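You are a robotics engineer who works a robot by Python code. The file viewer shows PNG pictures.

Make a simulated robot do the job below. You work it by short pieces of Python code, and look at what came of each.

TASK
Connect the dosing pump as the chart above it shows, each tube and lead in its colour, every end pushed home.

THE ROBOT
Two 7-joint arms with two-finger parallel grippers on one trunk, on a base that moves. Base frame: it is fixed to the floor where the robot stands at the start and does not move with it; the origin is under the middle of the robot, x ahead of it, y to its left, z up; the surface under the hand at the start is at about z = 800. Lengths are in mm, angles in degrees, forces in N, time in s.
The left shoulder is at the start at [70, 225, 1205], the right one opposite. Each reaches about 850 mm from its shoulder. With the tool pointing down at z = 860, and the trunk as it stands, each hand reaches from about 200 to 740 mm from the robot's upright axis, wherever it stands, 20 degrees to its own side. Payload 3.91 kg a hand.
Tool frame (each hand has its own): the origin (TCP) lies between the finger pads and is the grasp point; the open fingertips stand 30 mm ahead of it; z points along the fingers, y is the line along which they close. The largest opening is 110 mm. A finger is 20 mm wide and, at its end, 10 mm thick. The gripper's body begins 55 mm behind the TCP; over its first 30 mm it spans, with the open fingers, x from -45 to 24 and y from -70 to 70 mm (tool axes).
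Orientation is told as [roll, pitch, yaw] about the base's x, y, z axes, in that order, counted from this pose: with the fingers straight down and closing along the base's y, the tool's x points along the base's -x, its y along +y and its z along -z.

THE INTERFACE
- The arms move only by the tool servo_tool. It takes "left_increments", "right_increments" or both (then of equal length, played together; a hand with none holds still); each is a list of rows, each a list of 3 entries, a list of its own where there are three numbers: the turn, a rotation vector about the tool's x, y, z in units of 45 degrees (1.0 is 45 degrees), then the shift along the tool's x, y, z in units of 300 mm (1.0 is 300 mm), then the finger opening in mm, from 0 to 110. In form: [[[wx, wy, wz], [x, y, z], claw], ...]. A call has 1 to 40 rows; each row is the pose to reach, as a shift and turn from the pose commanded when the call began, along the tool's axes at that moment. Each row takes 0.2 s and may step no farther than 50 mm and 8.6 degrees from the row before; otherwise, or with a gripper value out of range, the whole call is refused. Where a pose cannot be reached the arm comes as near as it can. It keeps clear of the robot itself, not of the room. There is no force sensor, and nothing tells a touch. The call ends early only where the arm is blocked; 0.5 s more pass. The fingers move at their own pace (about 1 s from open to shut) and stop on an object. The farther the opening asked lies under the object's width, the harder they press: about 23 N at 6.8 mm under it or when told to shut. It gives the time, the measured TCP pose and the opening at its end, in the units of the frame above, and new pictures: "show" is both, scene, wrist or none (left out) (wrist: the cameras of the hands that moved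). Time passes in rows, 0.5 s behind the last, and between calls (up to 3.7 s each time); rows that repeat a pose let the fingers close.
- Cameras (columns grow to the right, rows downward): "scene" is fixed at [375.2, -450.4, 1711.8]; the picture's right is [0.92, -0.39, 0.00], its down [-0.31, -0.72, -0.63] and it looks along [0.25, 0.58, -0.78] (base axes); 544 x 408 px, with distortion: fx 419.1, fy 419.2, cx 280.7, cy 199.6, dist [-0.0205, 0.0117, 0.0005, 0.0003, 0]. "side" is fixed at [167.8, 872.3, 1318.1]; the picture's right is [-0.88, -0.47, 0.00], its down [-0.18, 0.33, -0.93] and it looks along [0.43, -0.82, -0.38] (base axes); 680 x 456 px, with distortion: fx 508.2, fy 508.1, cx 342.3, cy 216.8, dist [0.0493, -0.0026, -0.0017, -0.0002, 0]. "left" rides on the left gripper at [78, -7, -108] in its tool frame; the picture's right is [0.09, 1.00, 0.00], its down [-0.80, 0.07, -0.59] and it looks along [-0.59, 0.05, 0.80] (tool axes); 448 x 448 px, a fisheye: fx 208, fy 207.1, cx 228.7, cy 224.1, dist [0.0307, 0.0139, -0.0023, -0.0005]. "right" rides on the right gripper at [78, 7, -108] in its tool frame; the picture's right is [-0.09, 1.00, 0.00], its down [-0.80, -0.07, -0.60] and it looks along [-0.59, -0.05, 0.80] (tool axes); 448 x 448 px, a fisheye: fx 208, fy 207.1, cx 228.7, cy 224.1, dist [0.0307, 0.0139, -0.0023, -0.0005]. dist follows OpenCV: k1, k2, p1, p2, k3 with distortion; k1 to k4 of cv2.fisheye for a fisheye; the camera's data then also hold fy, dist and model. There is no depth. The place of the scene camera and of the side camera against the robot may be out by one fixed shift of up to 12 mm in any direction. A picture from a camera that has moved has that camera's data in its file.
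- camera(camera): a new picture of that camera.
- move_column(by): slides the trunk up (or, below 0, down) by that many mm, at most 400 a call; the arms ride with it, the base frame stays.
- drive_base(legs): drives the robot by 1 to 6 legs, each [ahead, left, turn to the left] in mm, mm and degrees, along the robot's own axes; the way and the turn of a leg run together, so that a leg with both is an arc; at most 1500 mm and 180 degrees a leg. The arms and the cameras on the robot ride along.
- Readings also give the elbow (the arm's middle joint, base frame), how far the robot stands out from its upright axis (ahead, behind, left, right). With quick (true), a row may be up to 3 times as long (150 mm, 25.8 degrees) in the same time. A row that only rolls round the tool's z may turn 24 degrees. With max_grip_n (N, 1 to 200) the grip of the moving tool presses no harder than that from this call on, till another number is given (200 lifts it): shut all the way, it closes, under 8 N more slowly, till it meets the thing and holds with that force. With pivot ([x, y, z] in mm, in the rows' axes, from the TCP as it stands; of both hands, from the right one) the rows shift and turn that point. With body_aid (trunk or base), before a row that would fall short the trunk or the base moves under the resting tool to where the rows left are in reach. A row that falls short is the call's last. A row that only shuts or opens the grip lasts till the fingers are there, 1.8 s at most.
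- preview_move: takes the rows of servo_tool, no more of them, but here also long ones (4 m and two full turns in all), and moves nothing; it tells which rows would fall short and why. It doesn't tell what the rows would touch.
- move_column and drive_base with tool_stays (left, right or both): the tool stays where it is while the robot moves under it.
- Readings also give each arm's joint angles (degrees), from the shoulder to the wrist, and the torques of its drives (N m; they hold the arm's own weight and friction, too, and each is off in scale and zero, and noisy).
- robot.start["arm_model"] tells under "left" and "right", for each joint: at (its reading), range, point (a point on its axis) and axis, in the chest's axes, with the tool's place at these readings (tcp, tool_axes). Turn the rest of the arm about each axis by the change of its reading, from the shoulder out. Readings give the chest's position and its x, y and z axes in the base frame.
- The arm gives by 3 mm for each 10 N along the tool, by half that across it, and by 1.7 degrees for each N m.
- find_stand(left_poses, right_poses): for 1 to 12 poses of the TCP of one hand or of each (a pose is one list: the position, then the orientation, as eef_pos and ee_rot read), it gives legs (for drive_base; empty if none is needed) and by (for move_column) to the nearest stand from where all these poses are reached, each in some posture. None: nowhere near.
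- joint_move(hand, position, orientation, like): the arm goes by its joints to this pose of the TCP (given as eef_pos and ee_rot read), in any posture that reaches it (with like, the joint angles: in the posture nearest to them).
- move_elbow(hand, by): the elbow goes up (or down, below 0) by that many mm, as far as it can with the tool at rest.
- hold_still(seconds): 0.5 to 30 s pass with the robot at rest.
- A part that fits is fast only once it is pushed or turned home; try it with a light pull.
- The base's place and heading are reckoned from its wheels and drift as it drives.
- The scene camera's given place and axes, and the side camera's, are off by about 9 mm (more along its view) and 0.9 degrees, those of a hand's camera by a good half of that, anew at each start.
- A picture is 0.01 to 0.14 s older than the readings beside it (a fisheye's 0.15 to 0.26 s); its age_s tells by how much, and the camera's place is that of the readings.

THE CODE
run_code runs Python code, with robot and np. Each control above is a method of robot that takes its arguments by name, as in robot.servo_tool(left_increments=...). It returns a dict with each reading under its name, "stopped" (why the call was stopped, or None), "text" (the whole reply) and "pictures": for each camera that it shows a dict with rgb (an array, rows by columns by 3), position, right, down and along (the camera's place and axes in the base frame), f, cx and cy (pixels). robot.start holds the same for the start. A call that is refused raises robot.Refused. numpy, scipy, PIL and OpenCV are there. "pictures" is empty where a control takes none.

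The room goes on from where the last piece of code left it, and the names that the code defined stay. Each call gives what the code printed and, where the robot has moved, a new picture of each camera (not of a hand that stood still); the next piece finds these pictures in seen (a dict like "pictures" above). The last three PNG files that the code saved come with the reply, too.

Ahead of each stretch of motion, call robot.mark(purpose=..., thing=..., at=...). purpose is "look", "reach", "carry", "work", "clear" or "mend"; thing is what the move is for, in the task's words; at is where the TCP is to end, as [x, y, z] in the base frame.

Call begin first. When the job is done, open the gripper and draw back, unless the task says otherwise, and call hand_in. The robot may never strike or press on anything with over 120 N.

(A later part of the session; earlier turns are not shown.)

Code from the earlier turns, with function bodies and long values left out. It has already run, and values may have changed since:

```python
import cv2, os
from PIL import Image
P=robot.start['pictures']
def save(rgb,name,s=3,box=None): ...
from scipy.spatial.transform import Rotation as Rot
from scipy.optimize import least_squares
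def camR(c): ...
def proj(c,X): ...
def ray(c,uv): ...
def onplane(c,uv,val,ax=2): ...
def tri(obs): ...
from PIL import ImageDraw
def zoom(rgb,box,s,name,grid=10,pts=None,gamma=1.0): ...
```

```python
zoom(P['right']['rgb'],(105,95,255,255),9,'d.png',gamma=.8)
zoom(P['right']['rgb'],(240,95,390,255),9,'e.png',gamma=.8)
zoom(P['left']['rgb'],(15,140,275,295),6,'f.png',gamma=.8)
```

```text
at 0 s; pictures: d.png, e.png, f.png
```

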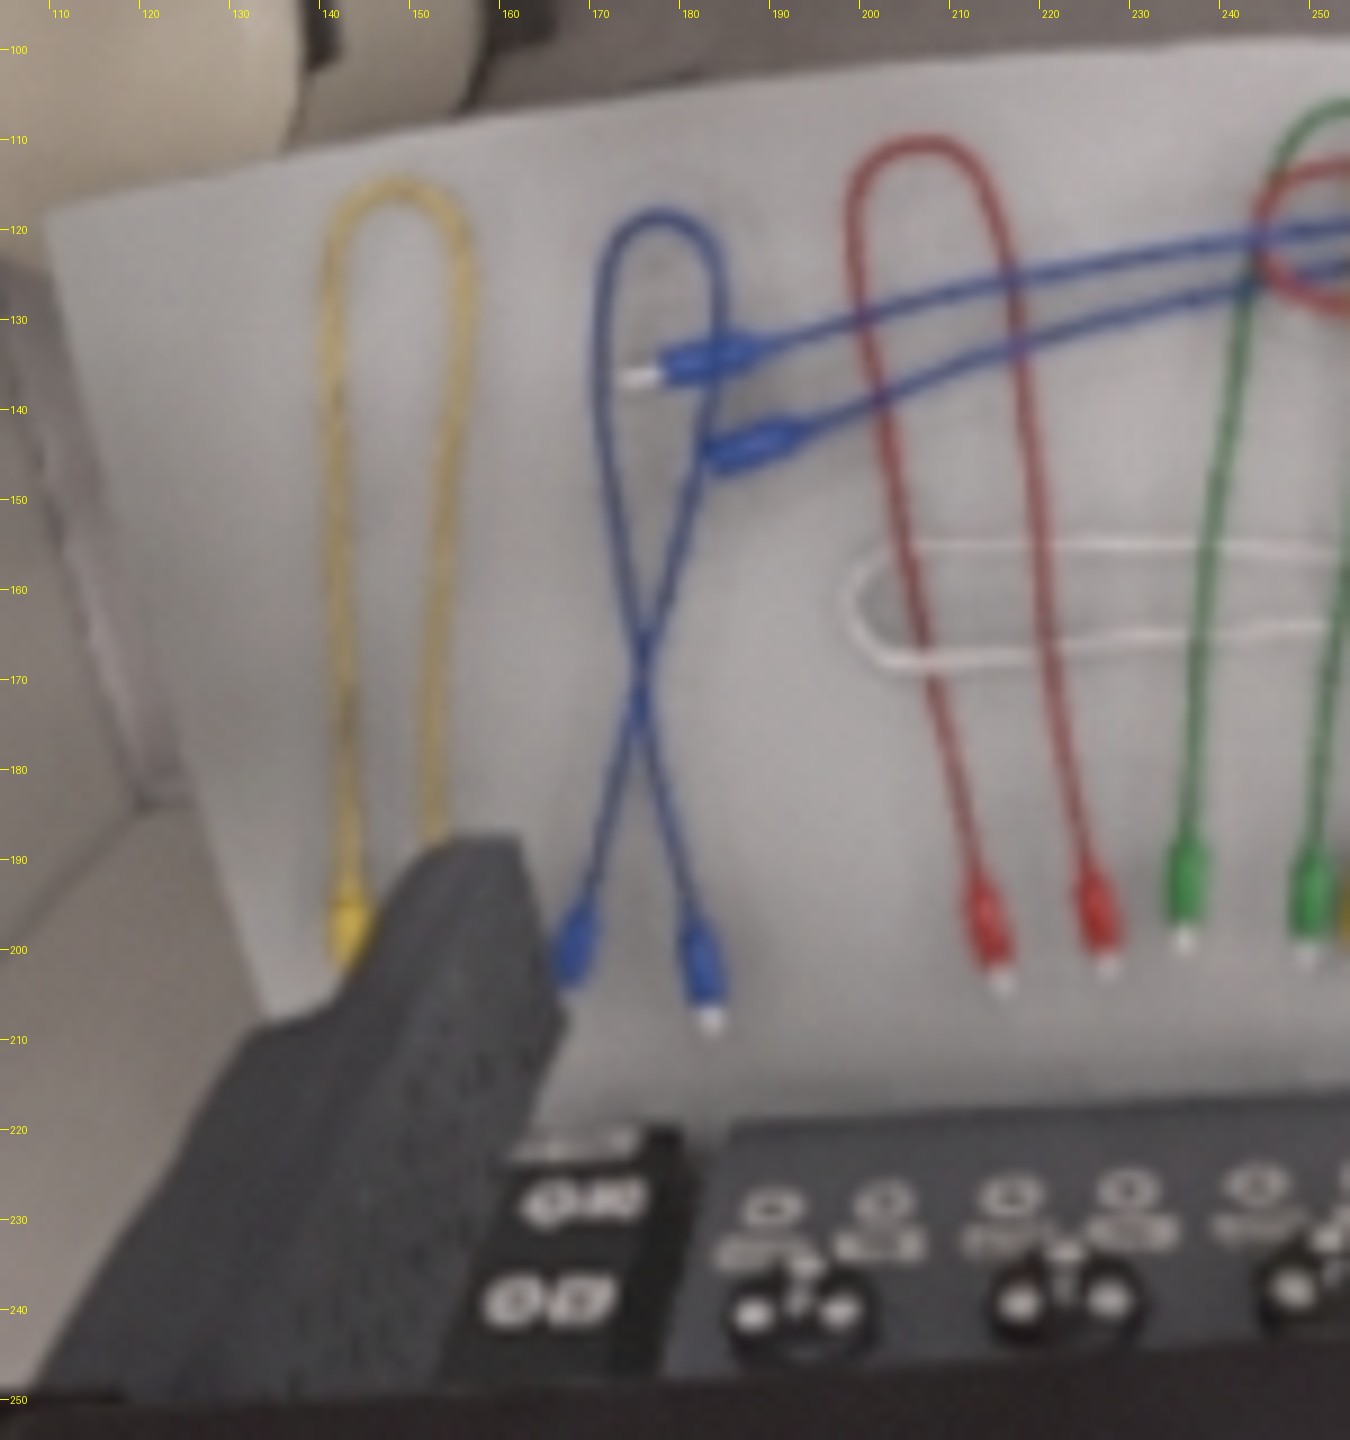

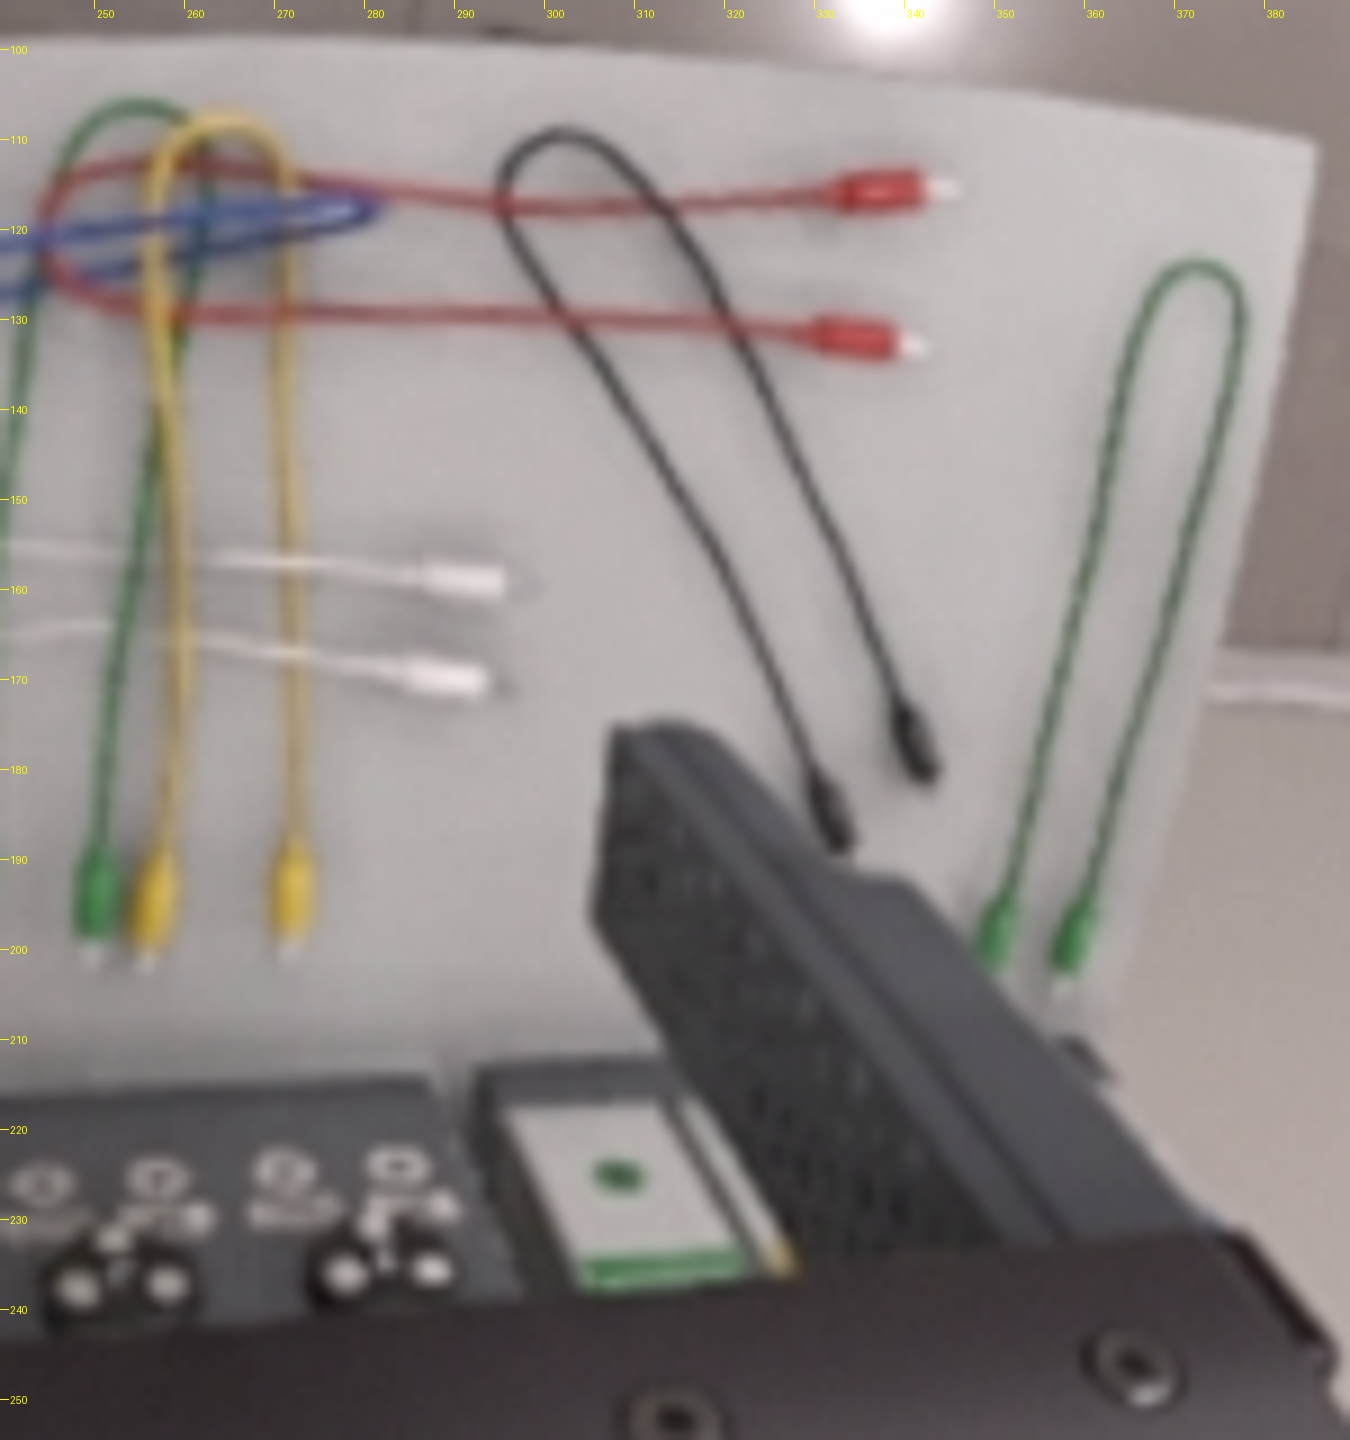

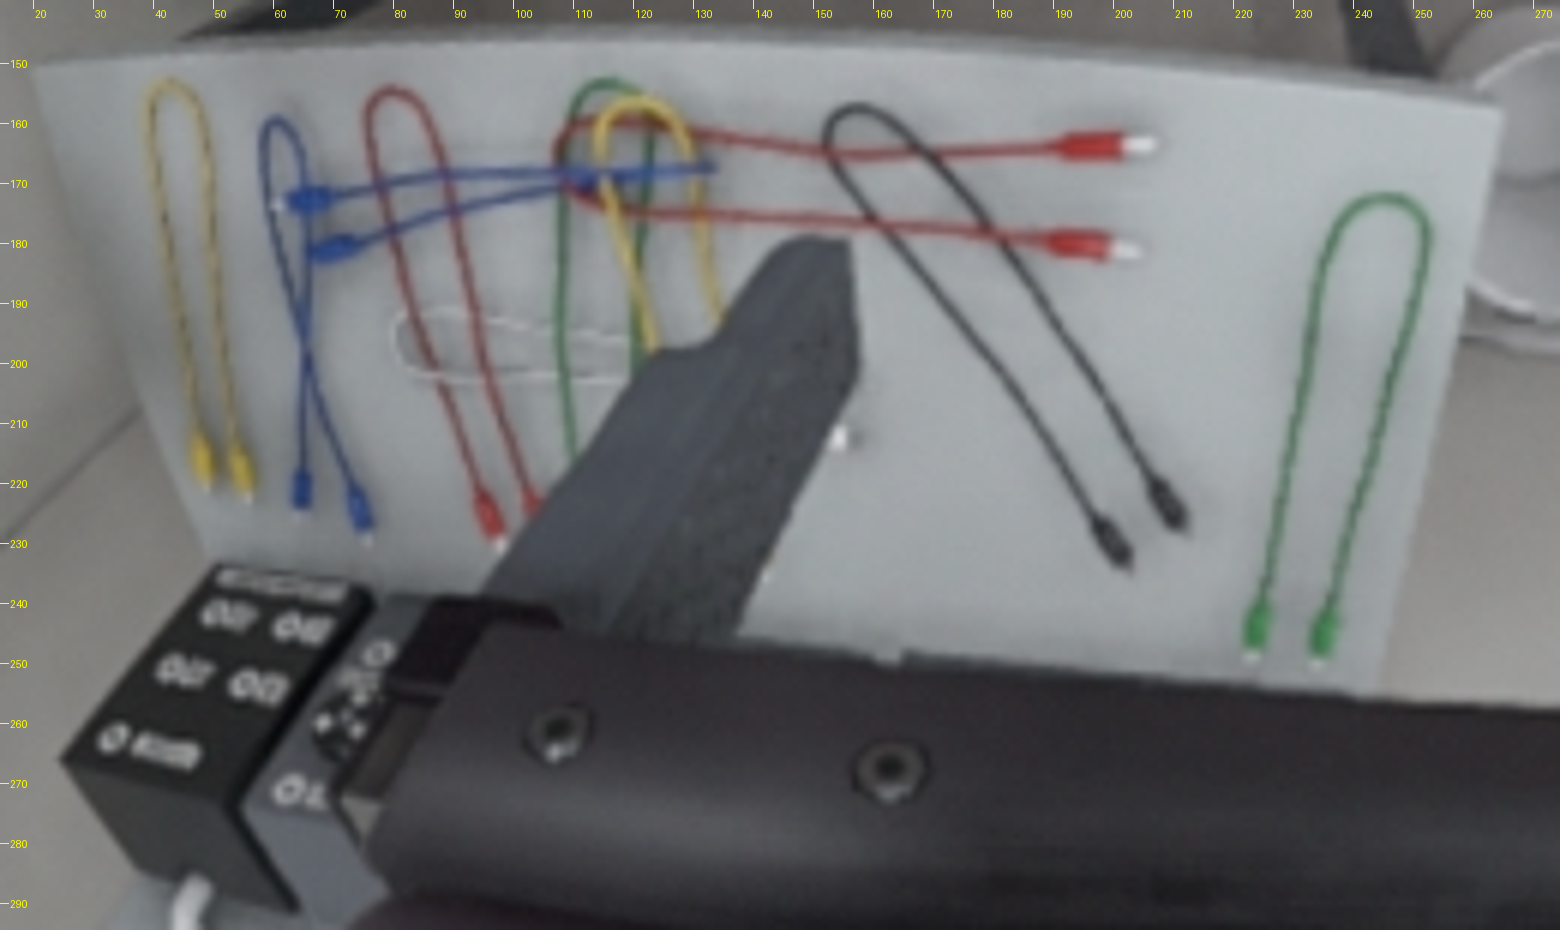

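```python
def Z(x0,y0,s,d): return {k:np.array([x0+v[0]/s-.5,y0+v[1]/s-.5]) for k,v in d.items()}
O={}
O['side']={**Z(225,130,9,dict(POWER=(178,733),IN1=(213,1197),OUT1=(324,1127),IN2=(437,1054),OUT2=(533,991),IN3=(632,927),OUT3=(719,872),IN4=(808,814),OUT4=(885,765),SENSOR=(877,377),FLOAT=(1150,256),A=(1034,527),B=(1143,461),C=(1034,704),D=(1143,631))),
 **Z(270,205,7,dict(Y2b=(778,108),Y2a=(731,140),B1b=(648,181),B1a=(568,220),R1b=(443,338),R1a=(392,385),G2b=(368,431),G2a=(274,481),Y1b=(227,509),Y1a=(143,582),Wb=(297,728),Wa=(392,772),R2b=(408,1165),R2a=(592,1245),B2b=(996,385),B2a=(1093,398))),
 **Z(90,170,6,dict(Ka=(891,1137),Kb=(881,1049),G1a=(412,1240),G1b=(526,1159),ALK=(267,954),CAL=(466,830),TRA=(639,720),MAG=(794,624),SUP=(316,170)))}
O['scene']={**Z(295,140,7,dict(POWER=(133,124),SENSOR=(514,751),FLOAT=(771,1196),A=(606,1079),B=(718,1270),C=(575,1153),D=(681,1338),OUT4=(463,928),OUT3=(352,733),OUT2=(252,553),OUT1=(159,394))),
 **Z(170,120,9,dict(G1a=(815,156),G1b=(843,223),Ka=(688,389),Kb=(793,421),R2a=(160,641),Wa=(672,812),Wb=(780,794),Y1a=(1081,840),Y1b=(1148,961),G2a=(1160,1014),G2b=(1192,1132),R1a=(1268,1205),R1b=(1330,1309),CAL=(1024,123),TRA=(1099,252),MAG=(1178,392))),
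 **Z(200,240,8,dict(B2a=(400,620),B2b=(482,552),B1a=(1100,473),B1b=(1132,623),Y2a=(1178,784),Y2b=(1222,904))),
 **Z(0,0,3,dict(ALK=(828,359),SUP=(952,274)))}
O['right']={**Z(105,95,9,dict(Y2b=(348,935),B1b=(575,955),B1a=(702,972),R1b=(990,932),R1a=(1098,918),G2b=(1185,888),G2a=(1311,902),B2a=(705,362),B2b=(750,452),OUT4=(773,1208),IN4=(885,1201),OUT3=(1012,1195),IN3=(1128,1189),OUT2=(1257,1183),C=(549,1205),A=(515,1302))),
 **Z(240,95,9,dict(Y1b=(153,910),Y1a=(293,900),Wa=(466,580),Wb=(447,677),R2a=(881,190),R2b=(858,339),Ka=(914,752),Kb=(831,820),G1a=(1071,945),G1b=(995,940),IN2=(157,1178),OUT1=(284,1170),IN1=(397,1166),MAG=(619,1175)))}
O['left']=Z(15,140,6,dict(Y2b=(202,464),Y2a=(240,471),B1b=(302,492),B1a=(360,512),R1b=(489,521),R2a=(1093,146),R2b=(1081,244),Ka=(1170,507),Kb=(1114,546),G1b=(1256,628),G1a=(1323,635),B2a=(307,200),B2b=(330,249),FLOAT=(114,739),B=(171,668),D=(215,613),A=(244,685),C=(288,626),OUT4=(378,654),SENSOR=(289,790)))
def adj(c,p):
    # p: rotvec (deg) and shift (mm) in camera axes
    R=camR(c); c2=dict(c); R2=Rot.from_rotvec(np.radians(p[:3])).as_matrix().T@R
    c2['right'],c2['down'],c2['along']=R2; c2['position']=c['position']+R.T@p[3:6]; return c2
names=sorted(set(sum([list(o) for o in O.values()],[])))
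cams=['scene','side','right','left']
X0={n:tri([(P[c],O[c][n]) for c in cams if n in O[c]])[0] for n in names}
plugs=[n for n in names if n[-1] in 'ab']
flat=[n for n in plugs if n not in('B2a',)]
def res(x):
    r=[]; X=x[25:].reshape(-1,3)
    for i,c in enumerate(cams):
        p=x[6*i:6*i+6]; cc=adj(P[c],p); idx=[j for j,n in enumerate(names) if n in O[c]]
        r+=list(((proj(cc,X[idx])-np.array([O[c][names[j]] for j in idx]))/0.35).ravel())
        sg=(0.55,8) if i<2 else (0.3,3)
        r+=list(p[:3]/sg[0])+list(p[3:]/sg[1])
    r+=[(X[names.index(n),2]-x[24])/0.5 for n in flat]
    return np.array(r)
x0=np.r_[np.zeros(24),807,np.array([X0[n] for n in names]).ravel()]
s=least_squares(res,x0,loss='soft_l1')
CAL={c:s.x[6*i:6*i+6] for i,c in enumerate(cams)}
print(CAL,s.x[24],np.sqrt(np.mean(s.fun**2)))
XX=dict(zip(names,s.x[25:].reshape(-1,3)))
for n in names: print(n,XX[n],[round(float(np.linalg.norm(proj(adj(P[c],CAL[c]),XX[n])[0]-O[c][n])),1) for c in cams if n in O[c]])
```

```text
{'scene': array([-0.87, -0.12, -0.29,  1.51, -1.29,  6.16]), 'side': array([-0.69,  0.32,  0.1 ,  1.89, -4.52,  3.01]), 'right': array([ 0.23,  0.32,  0.2 , -2.7 ,  0.91, -1.84]), 'left': array([-0.32,  0.15,  0.11,  3.13, -0.95,  1.68])} 806.2353079465205 0.637811321210653
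A [ 722.36 -175.29  898.66] [0.1, 0.2, 0.4, 0.2]
ALK [739.87 444.78 868.95] [0.1, 0.0]
B [ 720.74 -238.79  898.21] [0.1, 0.0, 0.1]
B1a [ 660.69 -115.56  806.25] [0.2, 0.2, 0.2, 0.3]
B1b [ 649.36 -158.14  806.06] [0.5, 0.4, 0.2, 0.3]
B2a [460.1  -77.39 805.03] [0.2, 0.1, 0.3, 0.1]
B2b [488.23 -68.53 806.43] [0.1, 0.2, 0.3, 0.4]
C [ 722.51 -175.71  846.36] [0.1, 0.2, 0.6, 0.1]
CAL [738.2  380.88 868.38] [0.2, 0.1]
D [ 720.73 -239.31  846.47] [0.1, 0.1, 0.1]
FLOAT [ 720.46 -241.8   957.83] [0.1, 0.0, 0.3]
G1a [692.23 454.62 806.16] [0.2, 0.1, 0.3, 0.3]
G1b [689.3  419.38 806.33] [0.4, 0.1, 0.1, 0.2]
G2a [654.78  86.74 806.32] [0.1, 0.2, 0.2]
G2b [646.17  46.77 806.29] [0.2, 0.1, 0.1]
IN1 [733.01 180.2  856.47] [0.0, 0.0]
IN2 [730.7  100.21 856.16] [0.0, 0.0]
IN3 [728.44  20.88 856.12] [0.1, 0.2]
IN4 [725.9  -58.74 856.19] [0.1, 0.1]
Ka [612.98 369.34 805.99] [0.4, 0.3, 0.2, 0.5]
Kb [638.71 341.75 806.18] [0.5, 0.5, 0.2, 0.6]
MAG [734.41 253.76 868.5 ] [0.2, 0.0, 0.1]
OUT1 [731.75 141.85 855.91] [0.2, 0.1, 0.1]
OUT2 [729.56  62.71 856.51] [0.2, 0.0, 0.1]
OUT3 [727.2  -17.09 856.06] [0.0, 0.1, 0.1]
OUT4 [725.15 -96.8  856.02] [0.0, 0.0, 0.1, 0.1]
POWER [732.24 179.81 963.81] [0.4, 0.2]
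R1a [654.8   17.49 806.26] [0.5, 0.3, 0.2]
R1b [656.62 -18.19 806.22] [0.4, 0.4, 0.2, 0.1]
R2a [428.19 332.2  805.91] [0.3, 0.4, 0.4, 0.5]
R2b [474.49 328.39 805.9 ] [0.4, 0.3, 0.6]
SENSOR [724.79 -95.38 963.51] [0.1, 0.0, 0.3]
SUP [ 810.79  334.3  1027.96] [0.4, 0.2]
TRA [736.52 317.44 868.64] [0.2, 0.1]
Wa [549.43 204.11 807.49] [1.1, 0.5, 0.2]
Wb [581.19 198.75 807.8 ] [0.8, 0.6, 0.3]
Y1a [658.4  151.87 806.22] [0.1, 0.1, 0.1]
Y1b [659.27 105.52 806.  ] [0.2, 0.2, 0.1]
Y2a [ 638.48 -204.16  806.13] [0.0, 0.4, 0.5]
Y2b [ 633.86 -237.43  806.24] [0.0, 0.7, 0.4, 0.1]
at 0 s; pictures: none, as the robot has not moved
```

```python
def cc(pic,name): return adj(pic,CAL[name])
def ortho(c,z=803,xr=(360,800),yr=(-330,520),s=1.8,gamma=.8,grid=50):
    # picture: up = +x, left = +y
    ys=np.arange(yr[1],yr[0],-1/s); xs=np.arange(xr[1],xr[0],-1/s)
    Y,X=np.meshgrid(ys,xs); pts=np.stack([X.ravel(),Y.ravel(),np.full(X.size,z)],1)
    uv=proj(c,pts).astype(np.float32).reshape(X.shape+(2,))
    im=cv2.remap(c['rgb'],uv[...,0],uv[...,1],cv2.INTER_CUBIC)
    im=(255*(im/255.)**gamma).astype(np.uint8)
    im=Image.fromarray(im); d=ImageDraw.Draw(im)
    if grid:
        for y in range(int(np.ceil(yr[0]/grid))*grid,int(yr[1]),grid):
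            u=(yr[1]-y)*s; d.line([u,0,u,8],fill=(255,255,0)); d.text((u+2,8),str(y),fill=(255,255,0))
            for x in range(int(np.ceil(xr[0]/grid))*grid,int(xr[1]),grid):
                v=(xr[1]-x)*s; d.point([u,v],fill=(0,0,0)); d.point([u+1,v],fill=(0,0,0))
        for x in range(int(np.ceil(xr[0]/grid))*grid,int(xr[1]),grid):
            v=(xr[1]-x)*s; d.line([0,v,8,v],fill=(255,255,0)); d.text((10,v-5),str(x),fill=(255,255,0))
    return im
ortho(cc(P['scene'],'scene')).save('a.png'); ortho(cc(P['side'],'side')).save('b.png')
fr=['IN1','OUT1','IN2','OUT2','IN3','OUT3','IN4','OUT4','POWER','SENSOR','A','B','C','D','FLOAT','ALK','CAL','TRA','MAG']
A=np.array([XX[n] for n in fr]); k=np.linalg.lstsq(np.c_[A[:,1],A[:,2]-856,np.ones(len(A))],A[:,0],rcond=None)[0]; print(k,np.degrees(np.arctan(k[0])),A[:,0]-np.c_[A[:,1],A[:,2]-856,np.ones(len(A))]@k)
def front(c,off=0,yr=(-300,500),zr=(790,1080),s=2):
    ys=np.arange(yr[1],yr[0],-1/s); zs=np.arange(zr[1],zr[0],-1/s)
    Y,Zz=np.meshgrid(ys,zs); X=k[0]*Y+k[2]+off
    uv=proj(c,np.stack([X.ravel(),Y.ravel(),Zz.ravel()],1)).astype(np.float32).reshape(X.shape+(2,))
    im=cv2.remap(c['rgb'],uv[...,0],uv[...,1],cv2.INTER_CUBIC); return (255*(im/255.)**.7).astype(np.uint8)
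Image.fromarray(np.vstack([front(cc(P['side'],'side')),front(cc(P['scene'],'scene'))])).save('c.png')
```

```text
[  0.03  -0.   727.65] 1.608574482704645 [ 0.31  0.12  0.24  0.16  0.21  0.04 -0.09  0.22 -0.06  0.22 -0.21 -0.04 -0.23 -0.23 -0.02 -0.22 -0.1   0.01 -0.31]
at 0 s; pictures: a.png, b.png, c.png
```

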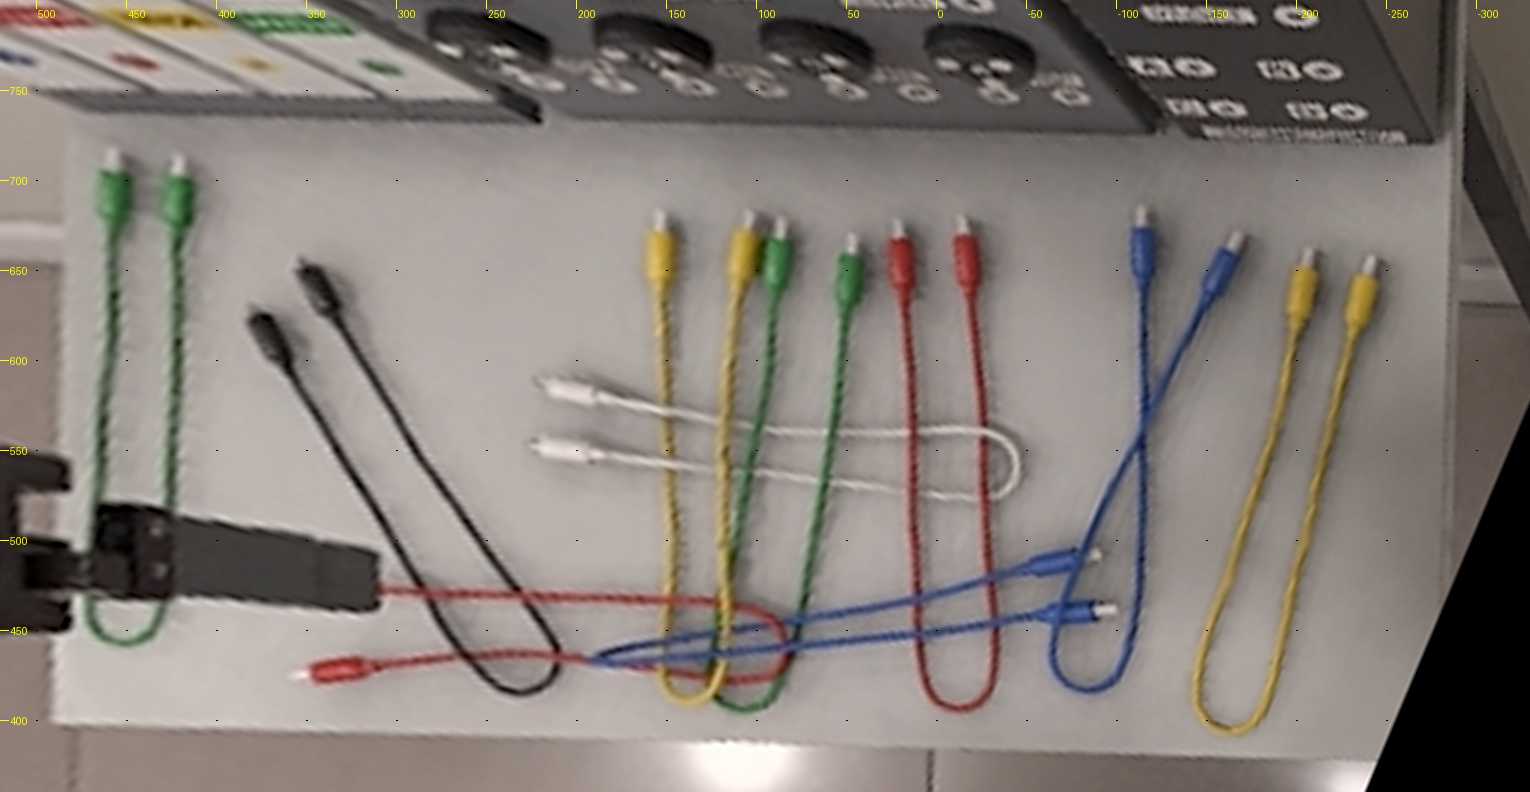

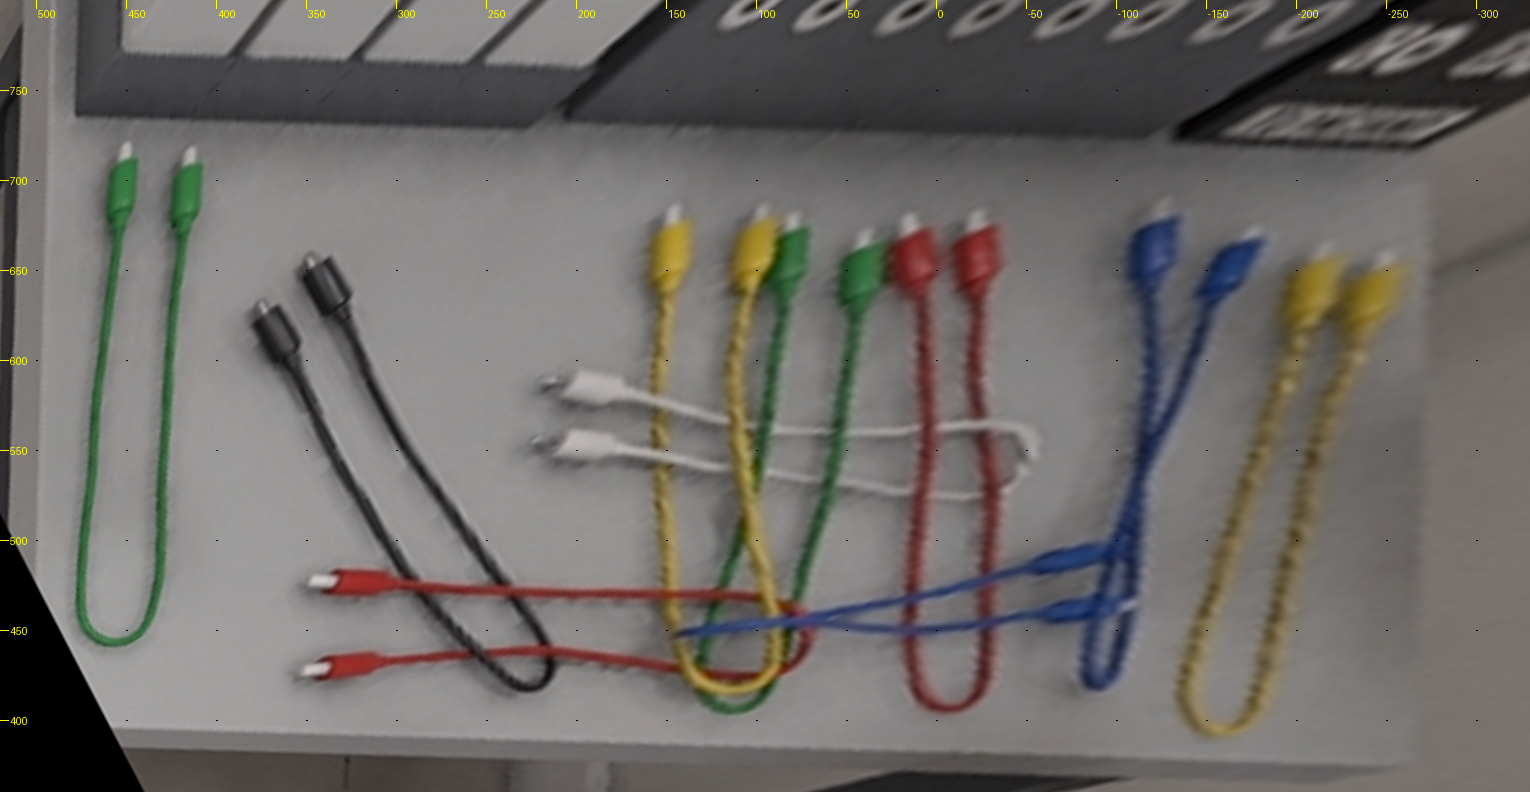

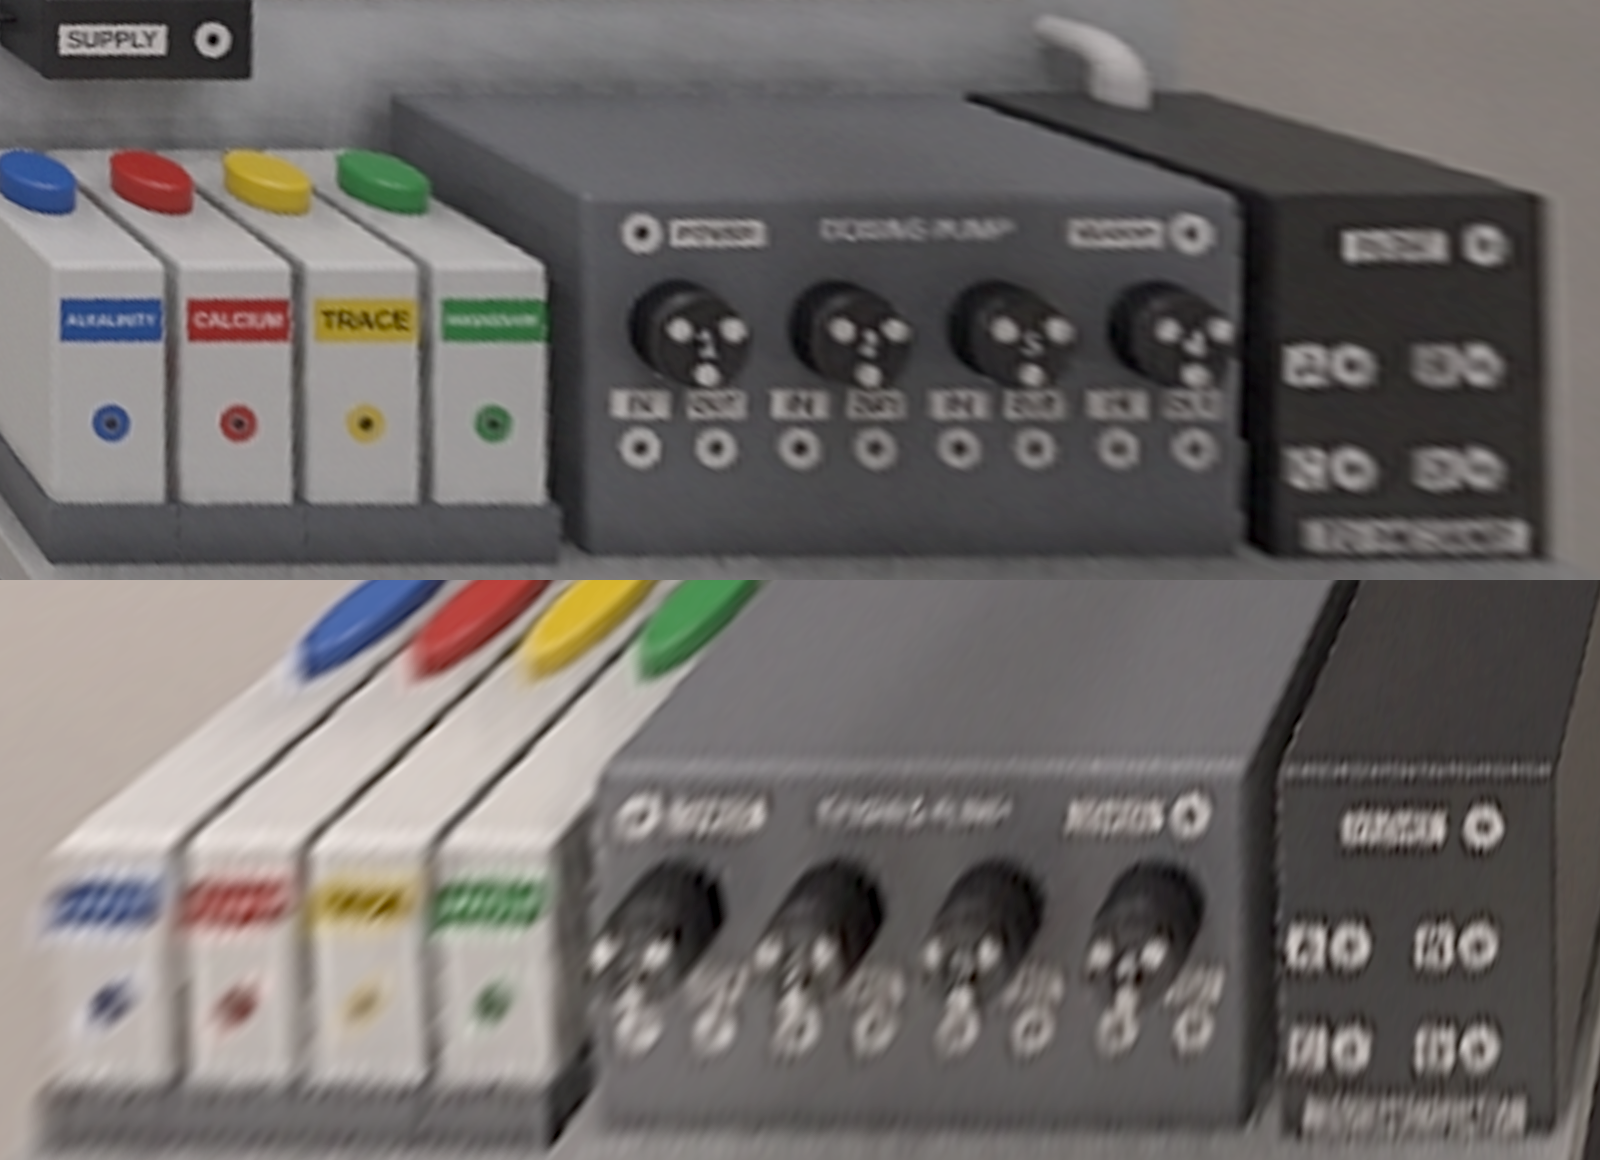

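```python
def snap(name,n=1):
    ims=[]
    for i in range(n):
        r=robot.camera(camera=name); p=r['pictures'][name]; ims.append(p['rgb'].astype(float))
    p=dict(p); p['rgb']=np.clip(np.mean(ims,0)+.5,0,255).astype(np.uint8)
    return p,r,ims
p,r,ims=snap('scene',6); print(r['text']); print(np.std(ims[0]-ims[1]))
S0=p
p2,r,ims=snap('side',6); print(np.std(ims[0]-ims[1])); S1=p2
p3,r,ims=snap('right',6); print(np.std(ims[0]-ims[1])); S2=p3
zoom(S0['rgb'],(185,190,295,300),13,'a.png',gamma=.8)
zoom(S1['rgb'],(340,245,440,360),13,'b.png',gamma=.7)
zoom(S2['rgb'],(190,100,330,175),11,'c.png',gamma=.9)
```

```text
taken
1.079269314051905
1.0831852747672936
6.7173200403885085
at 0 s; pictures: a.png, b.png, c.png
```

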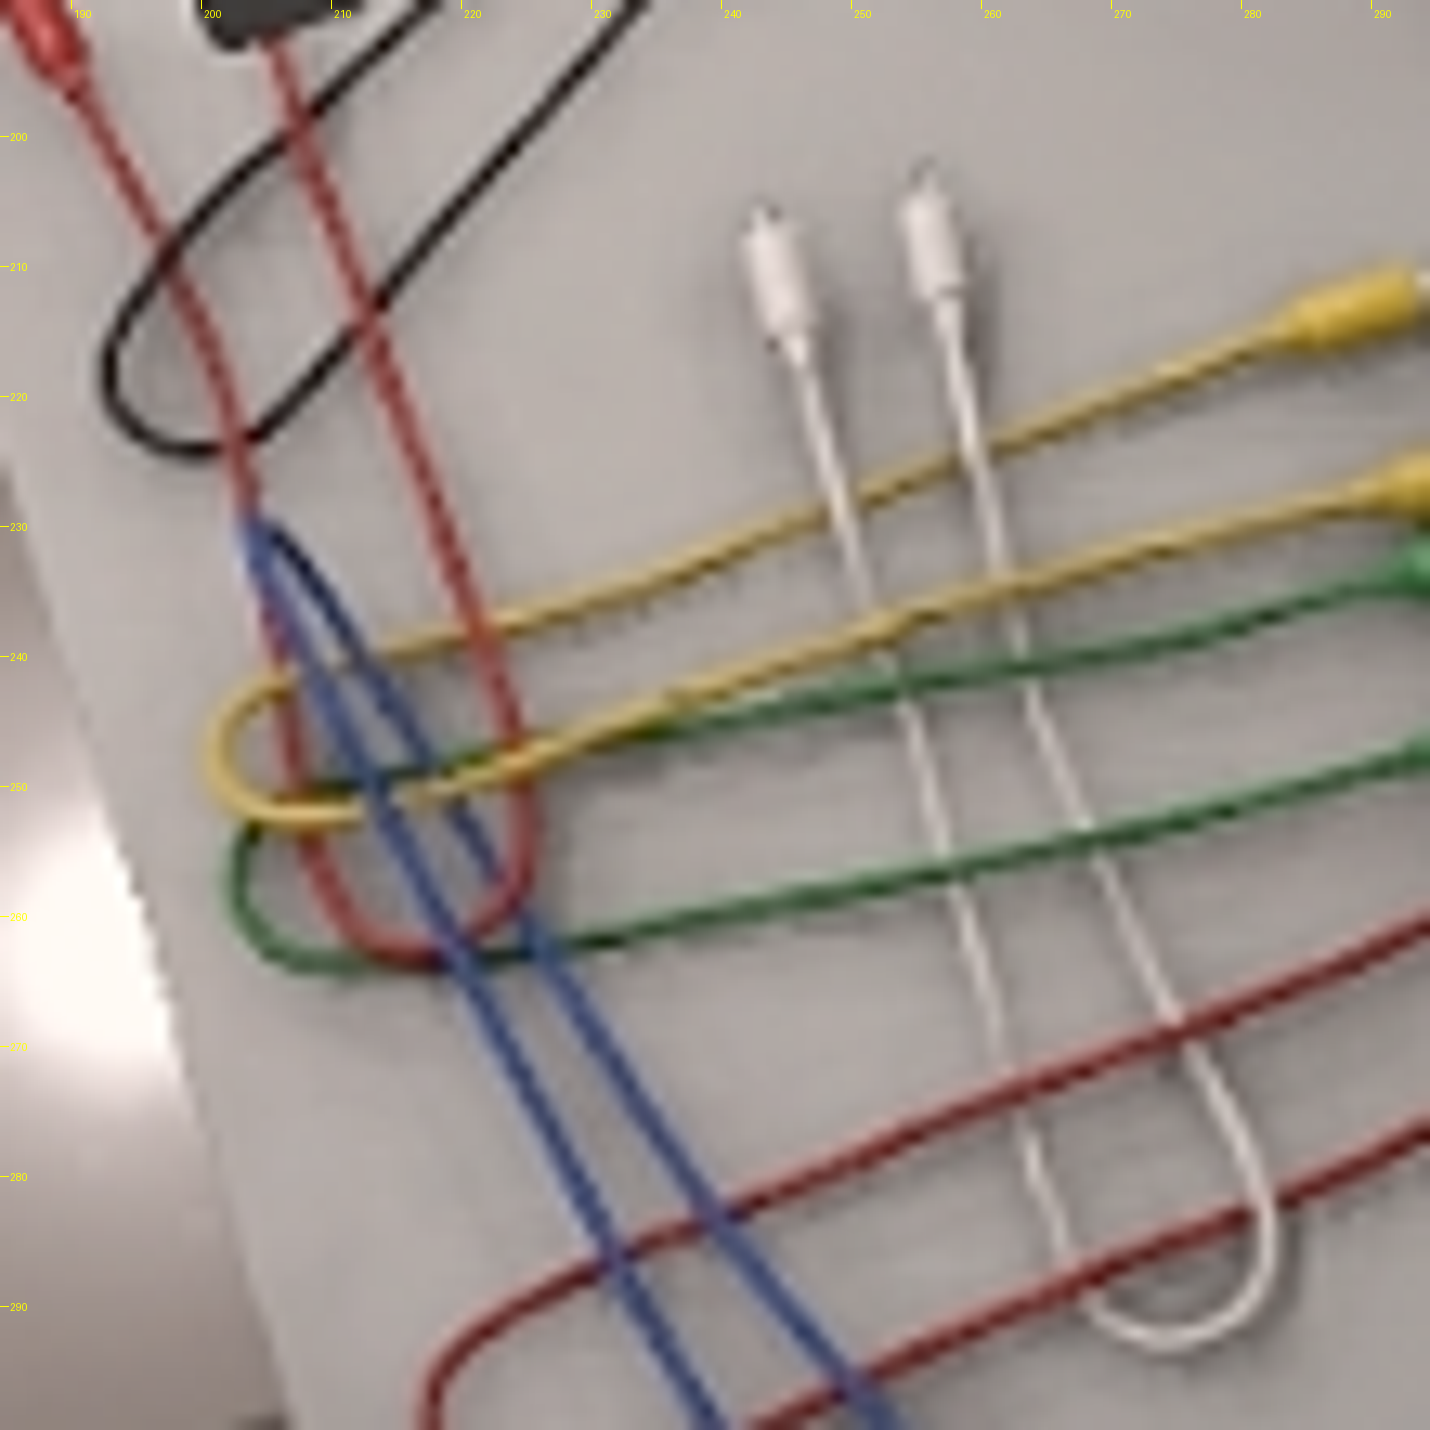

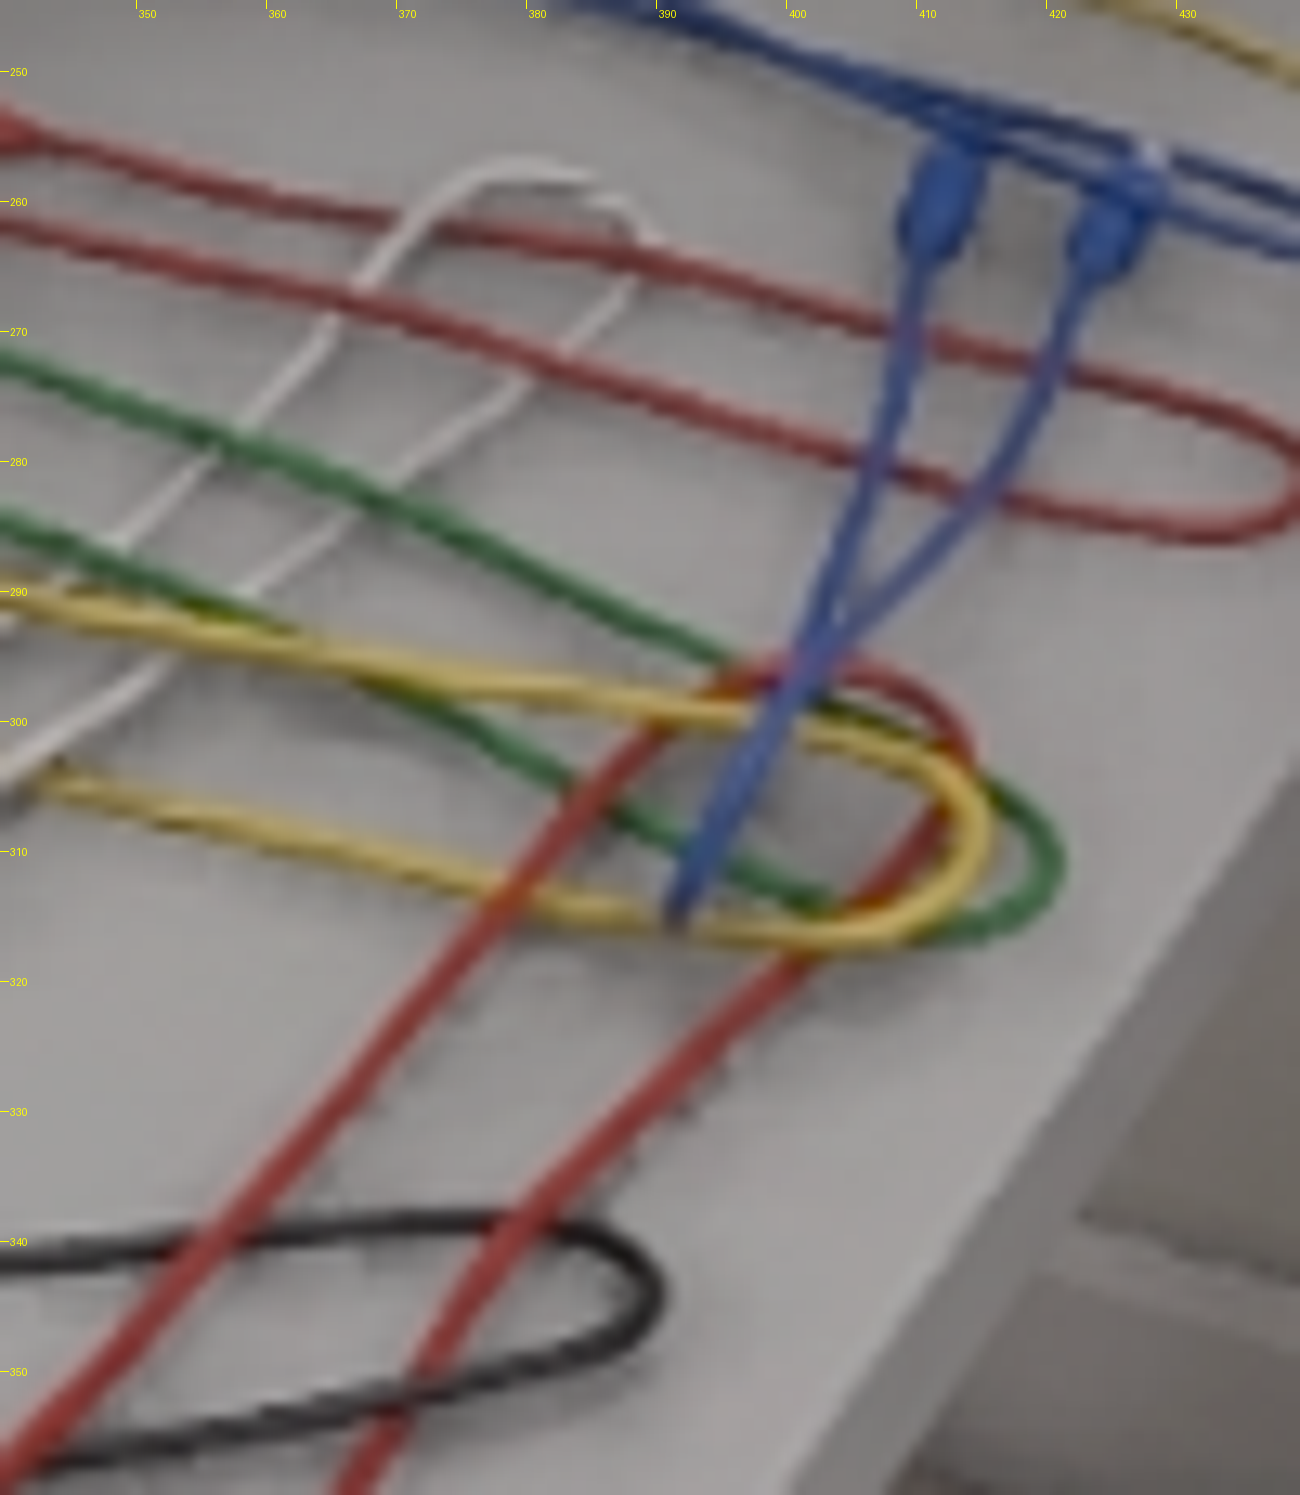

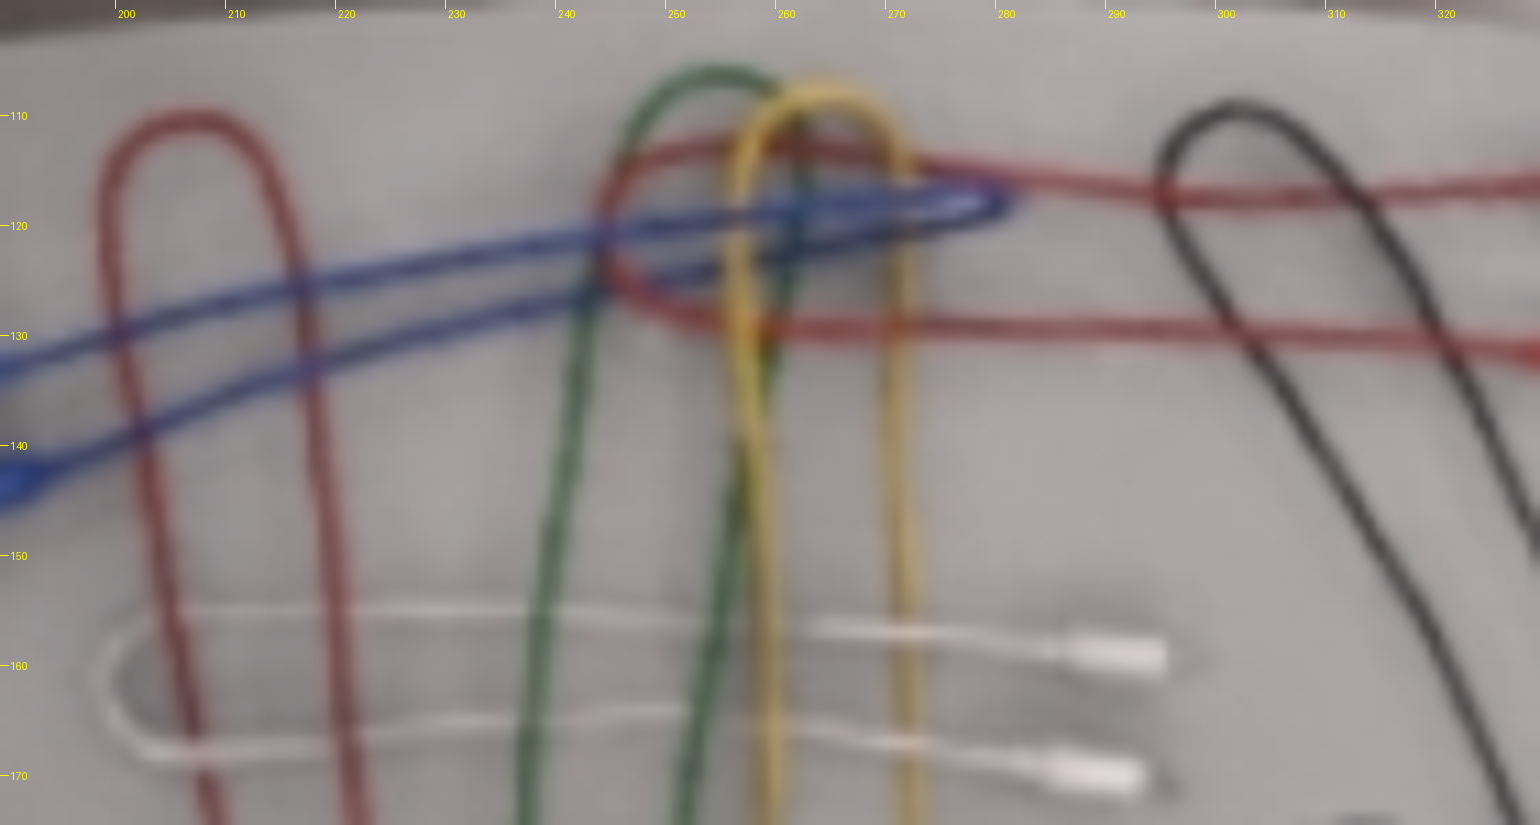

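```python
R0=np.diag([-1.,1,-1])
def Rrpy(r): return Rot.from_euler('xyz',r,degrees=True).as_matrix()@R0
def rpyR(R): return Rot.from_matrix(R@R0).as_euler('xyz',degrees=True)
AM=robot.start['arm_model']
def fk(h,q,allp=False):
    m=AM[h]; R=np.eye(3); t=np.zeros(3); pts=[]
    for i in range(7):
        a=np.array(m['axis'][i]); a=a/np.linalg.norm(a); p=np.array(m['point'][i])
        pts.append(R@p+t)
        Ri=Rot.from_rotvec(a*np.radians(q[i]-m['at'][i])).as_matrix()
        t=t+R@(p-Ri@p); R=R@Ri
    pos=R@np.array(m['tcp'])+t; Rt=R@np.array(m['tool_axes']).T
    return (pos,Rt,np.array(pts)) if allp else (pos,Rt)
CH=np.array(robot.start['chest position']); CHR=np.array(robot.start['chest axes']).T
def ik(h,pos,R,q0,dz=0,w=0.02):
    pc=CHR.T@(pos-CH-[0,0,dz]); Rc=CHR.T@R; rg=np.array(AM[h]['range'])
    def f(q):
        p,Rt=fk(h,q); return np.r_[p-pc,300*Rot.from_matrix(Rt@Rc.T).as_rotvec(),w*(q-q0)]
    s=least_squares(f,np.clip(q0,rg[:,0]+.1,rg[:,1]-.1),bounds=(rg[:,0],rg[:,1]))
    return s.x,np.linalg.norm(s.fun[:6])
CMD={h:(np.array(robot.start[h+'_eef_pos'],float),Rrpy(robot.start[h+'_ee_rot'])) for h in('left','right')}
def rows_of(h,poses,claws,base=None):
    p0,Rb=base or CMD[h]; out=[]
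    for (p,R),c in zip(poses,claws):
        out.append([list(map(float,np.degrees(Rot.from_matrix(Rb.T@R).as_rotvec())/45)),list(map(float,Rb.T@(p-p0)/300)),float(c)])
    return out
YP=-1.6
for h,tg in (('left',[(690,445,890),(690,180,880),(690,21,880),(690,-59,880)]),('right',[(690,-240,880),(690,-17,880),(690,63,880),(690,142,880)])):
    for t in tg:
        r=robot.preview_move(**{h+'_increments':rows_of(h,[(np.array(t,float),Rrpy([0,-35,YP]))],[30])})
        print(h,t,r['text'])
print(r.keys())
```

```text
left (690, 445, 890) left hand would fall short: row 1 (row 1: joint 1, 2 at its end (1 is at the shoulder); short by 8.0 mm and 1.0 degrees; another posture of the arm reaches the last pose; with body_aid the robot looks for a place from which the rows are in reach)
left (690, 180, 880) left hand would fall short: row 1 (row 1: joint 1, 2 at its end (1 is at the shoulder); short by 79.0 mm and 5.0 degrees; another posture of the arm reaches the last pose; with body_aid the robot looks for a place from which the rows are in reach)
left (690, 21, 880) left hand would fall short: row 1 (row 1: the arm would meet the other arm; short by 227.0 mm and 13.0 degrees; another posture of the arm reaches the last pose; with body_aid the robot looks for a place from which the rows are in reach)
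left (690, -59, 880) left hand would fall short: row 1 (row 1: the arm would meet the other arm; short by 307.0 mm and 16.0 degrees; another posture of the arm reaches the last pose; with body_aid the robot looks for a place from which the rows are in reach)
right (690, -240, 880) right hand would fall short: row 1 (row 1: joint 3, 7 at its end (1 is at the shoulder); short by 348.0 mm and 23.0 degrees; another posture of the arm reaches the last pose; with body_aid the robot looks for a place from which the rows are in reach)
right (690, -17, 880) right hand would fall short: row 1 (row 1: joint 3, 7 at its end (1 is at the shoulder); short by 142.0 mm and 12.0 degrees; another posture of the arm reaches the last pose; with body_aid the robot looks for a place from which the rows are in reach)
right (690, 63, 880) right hand would fall short: row 1 (row 1: the arm would meet the robot's body; short by 106.0 mm and 9.0 degrees; another posture of the arm reaches the last pose; with body_aid the robot looks for a place from which the rows are in reach)
right (690, 142, 880) right hand would fall short: row 1 (row 1: the arm would meet the robot's body; short by 303.0 mm and 24.0 degrees; no clear posture reaches the last pose from here; it does with the base 100.0 mm ahead and 0.0 to the left; it does with the tool turned by [17.0, -22.0, 12.0] degrees about the base axes; with body_aid the robot looks for a place from which the rows are in reach)
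dict_keys(['stopped', 'text', 'right hand would fall short', 'pictures'])
at 0 s; pictures: scene, side
```

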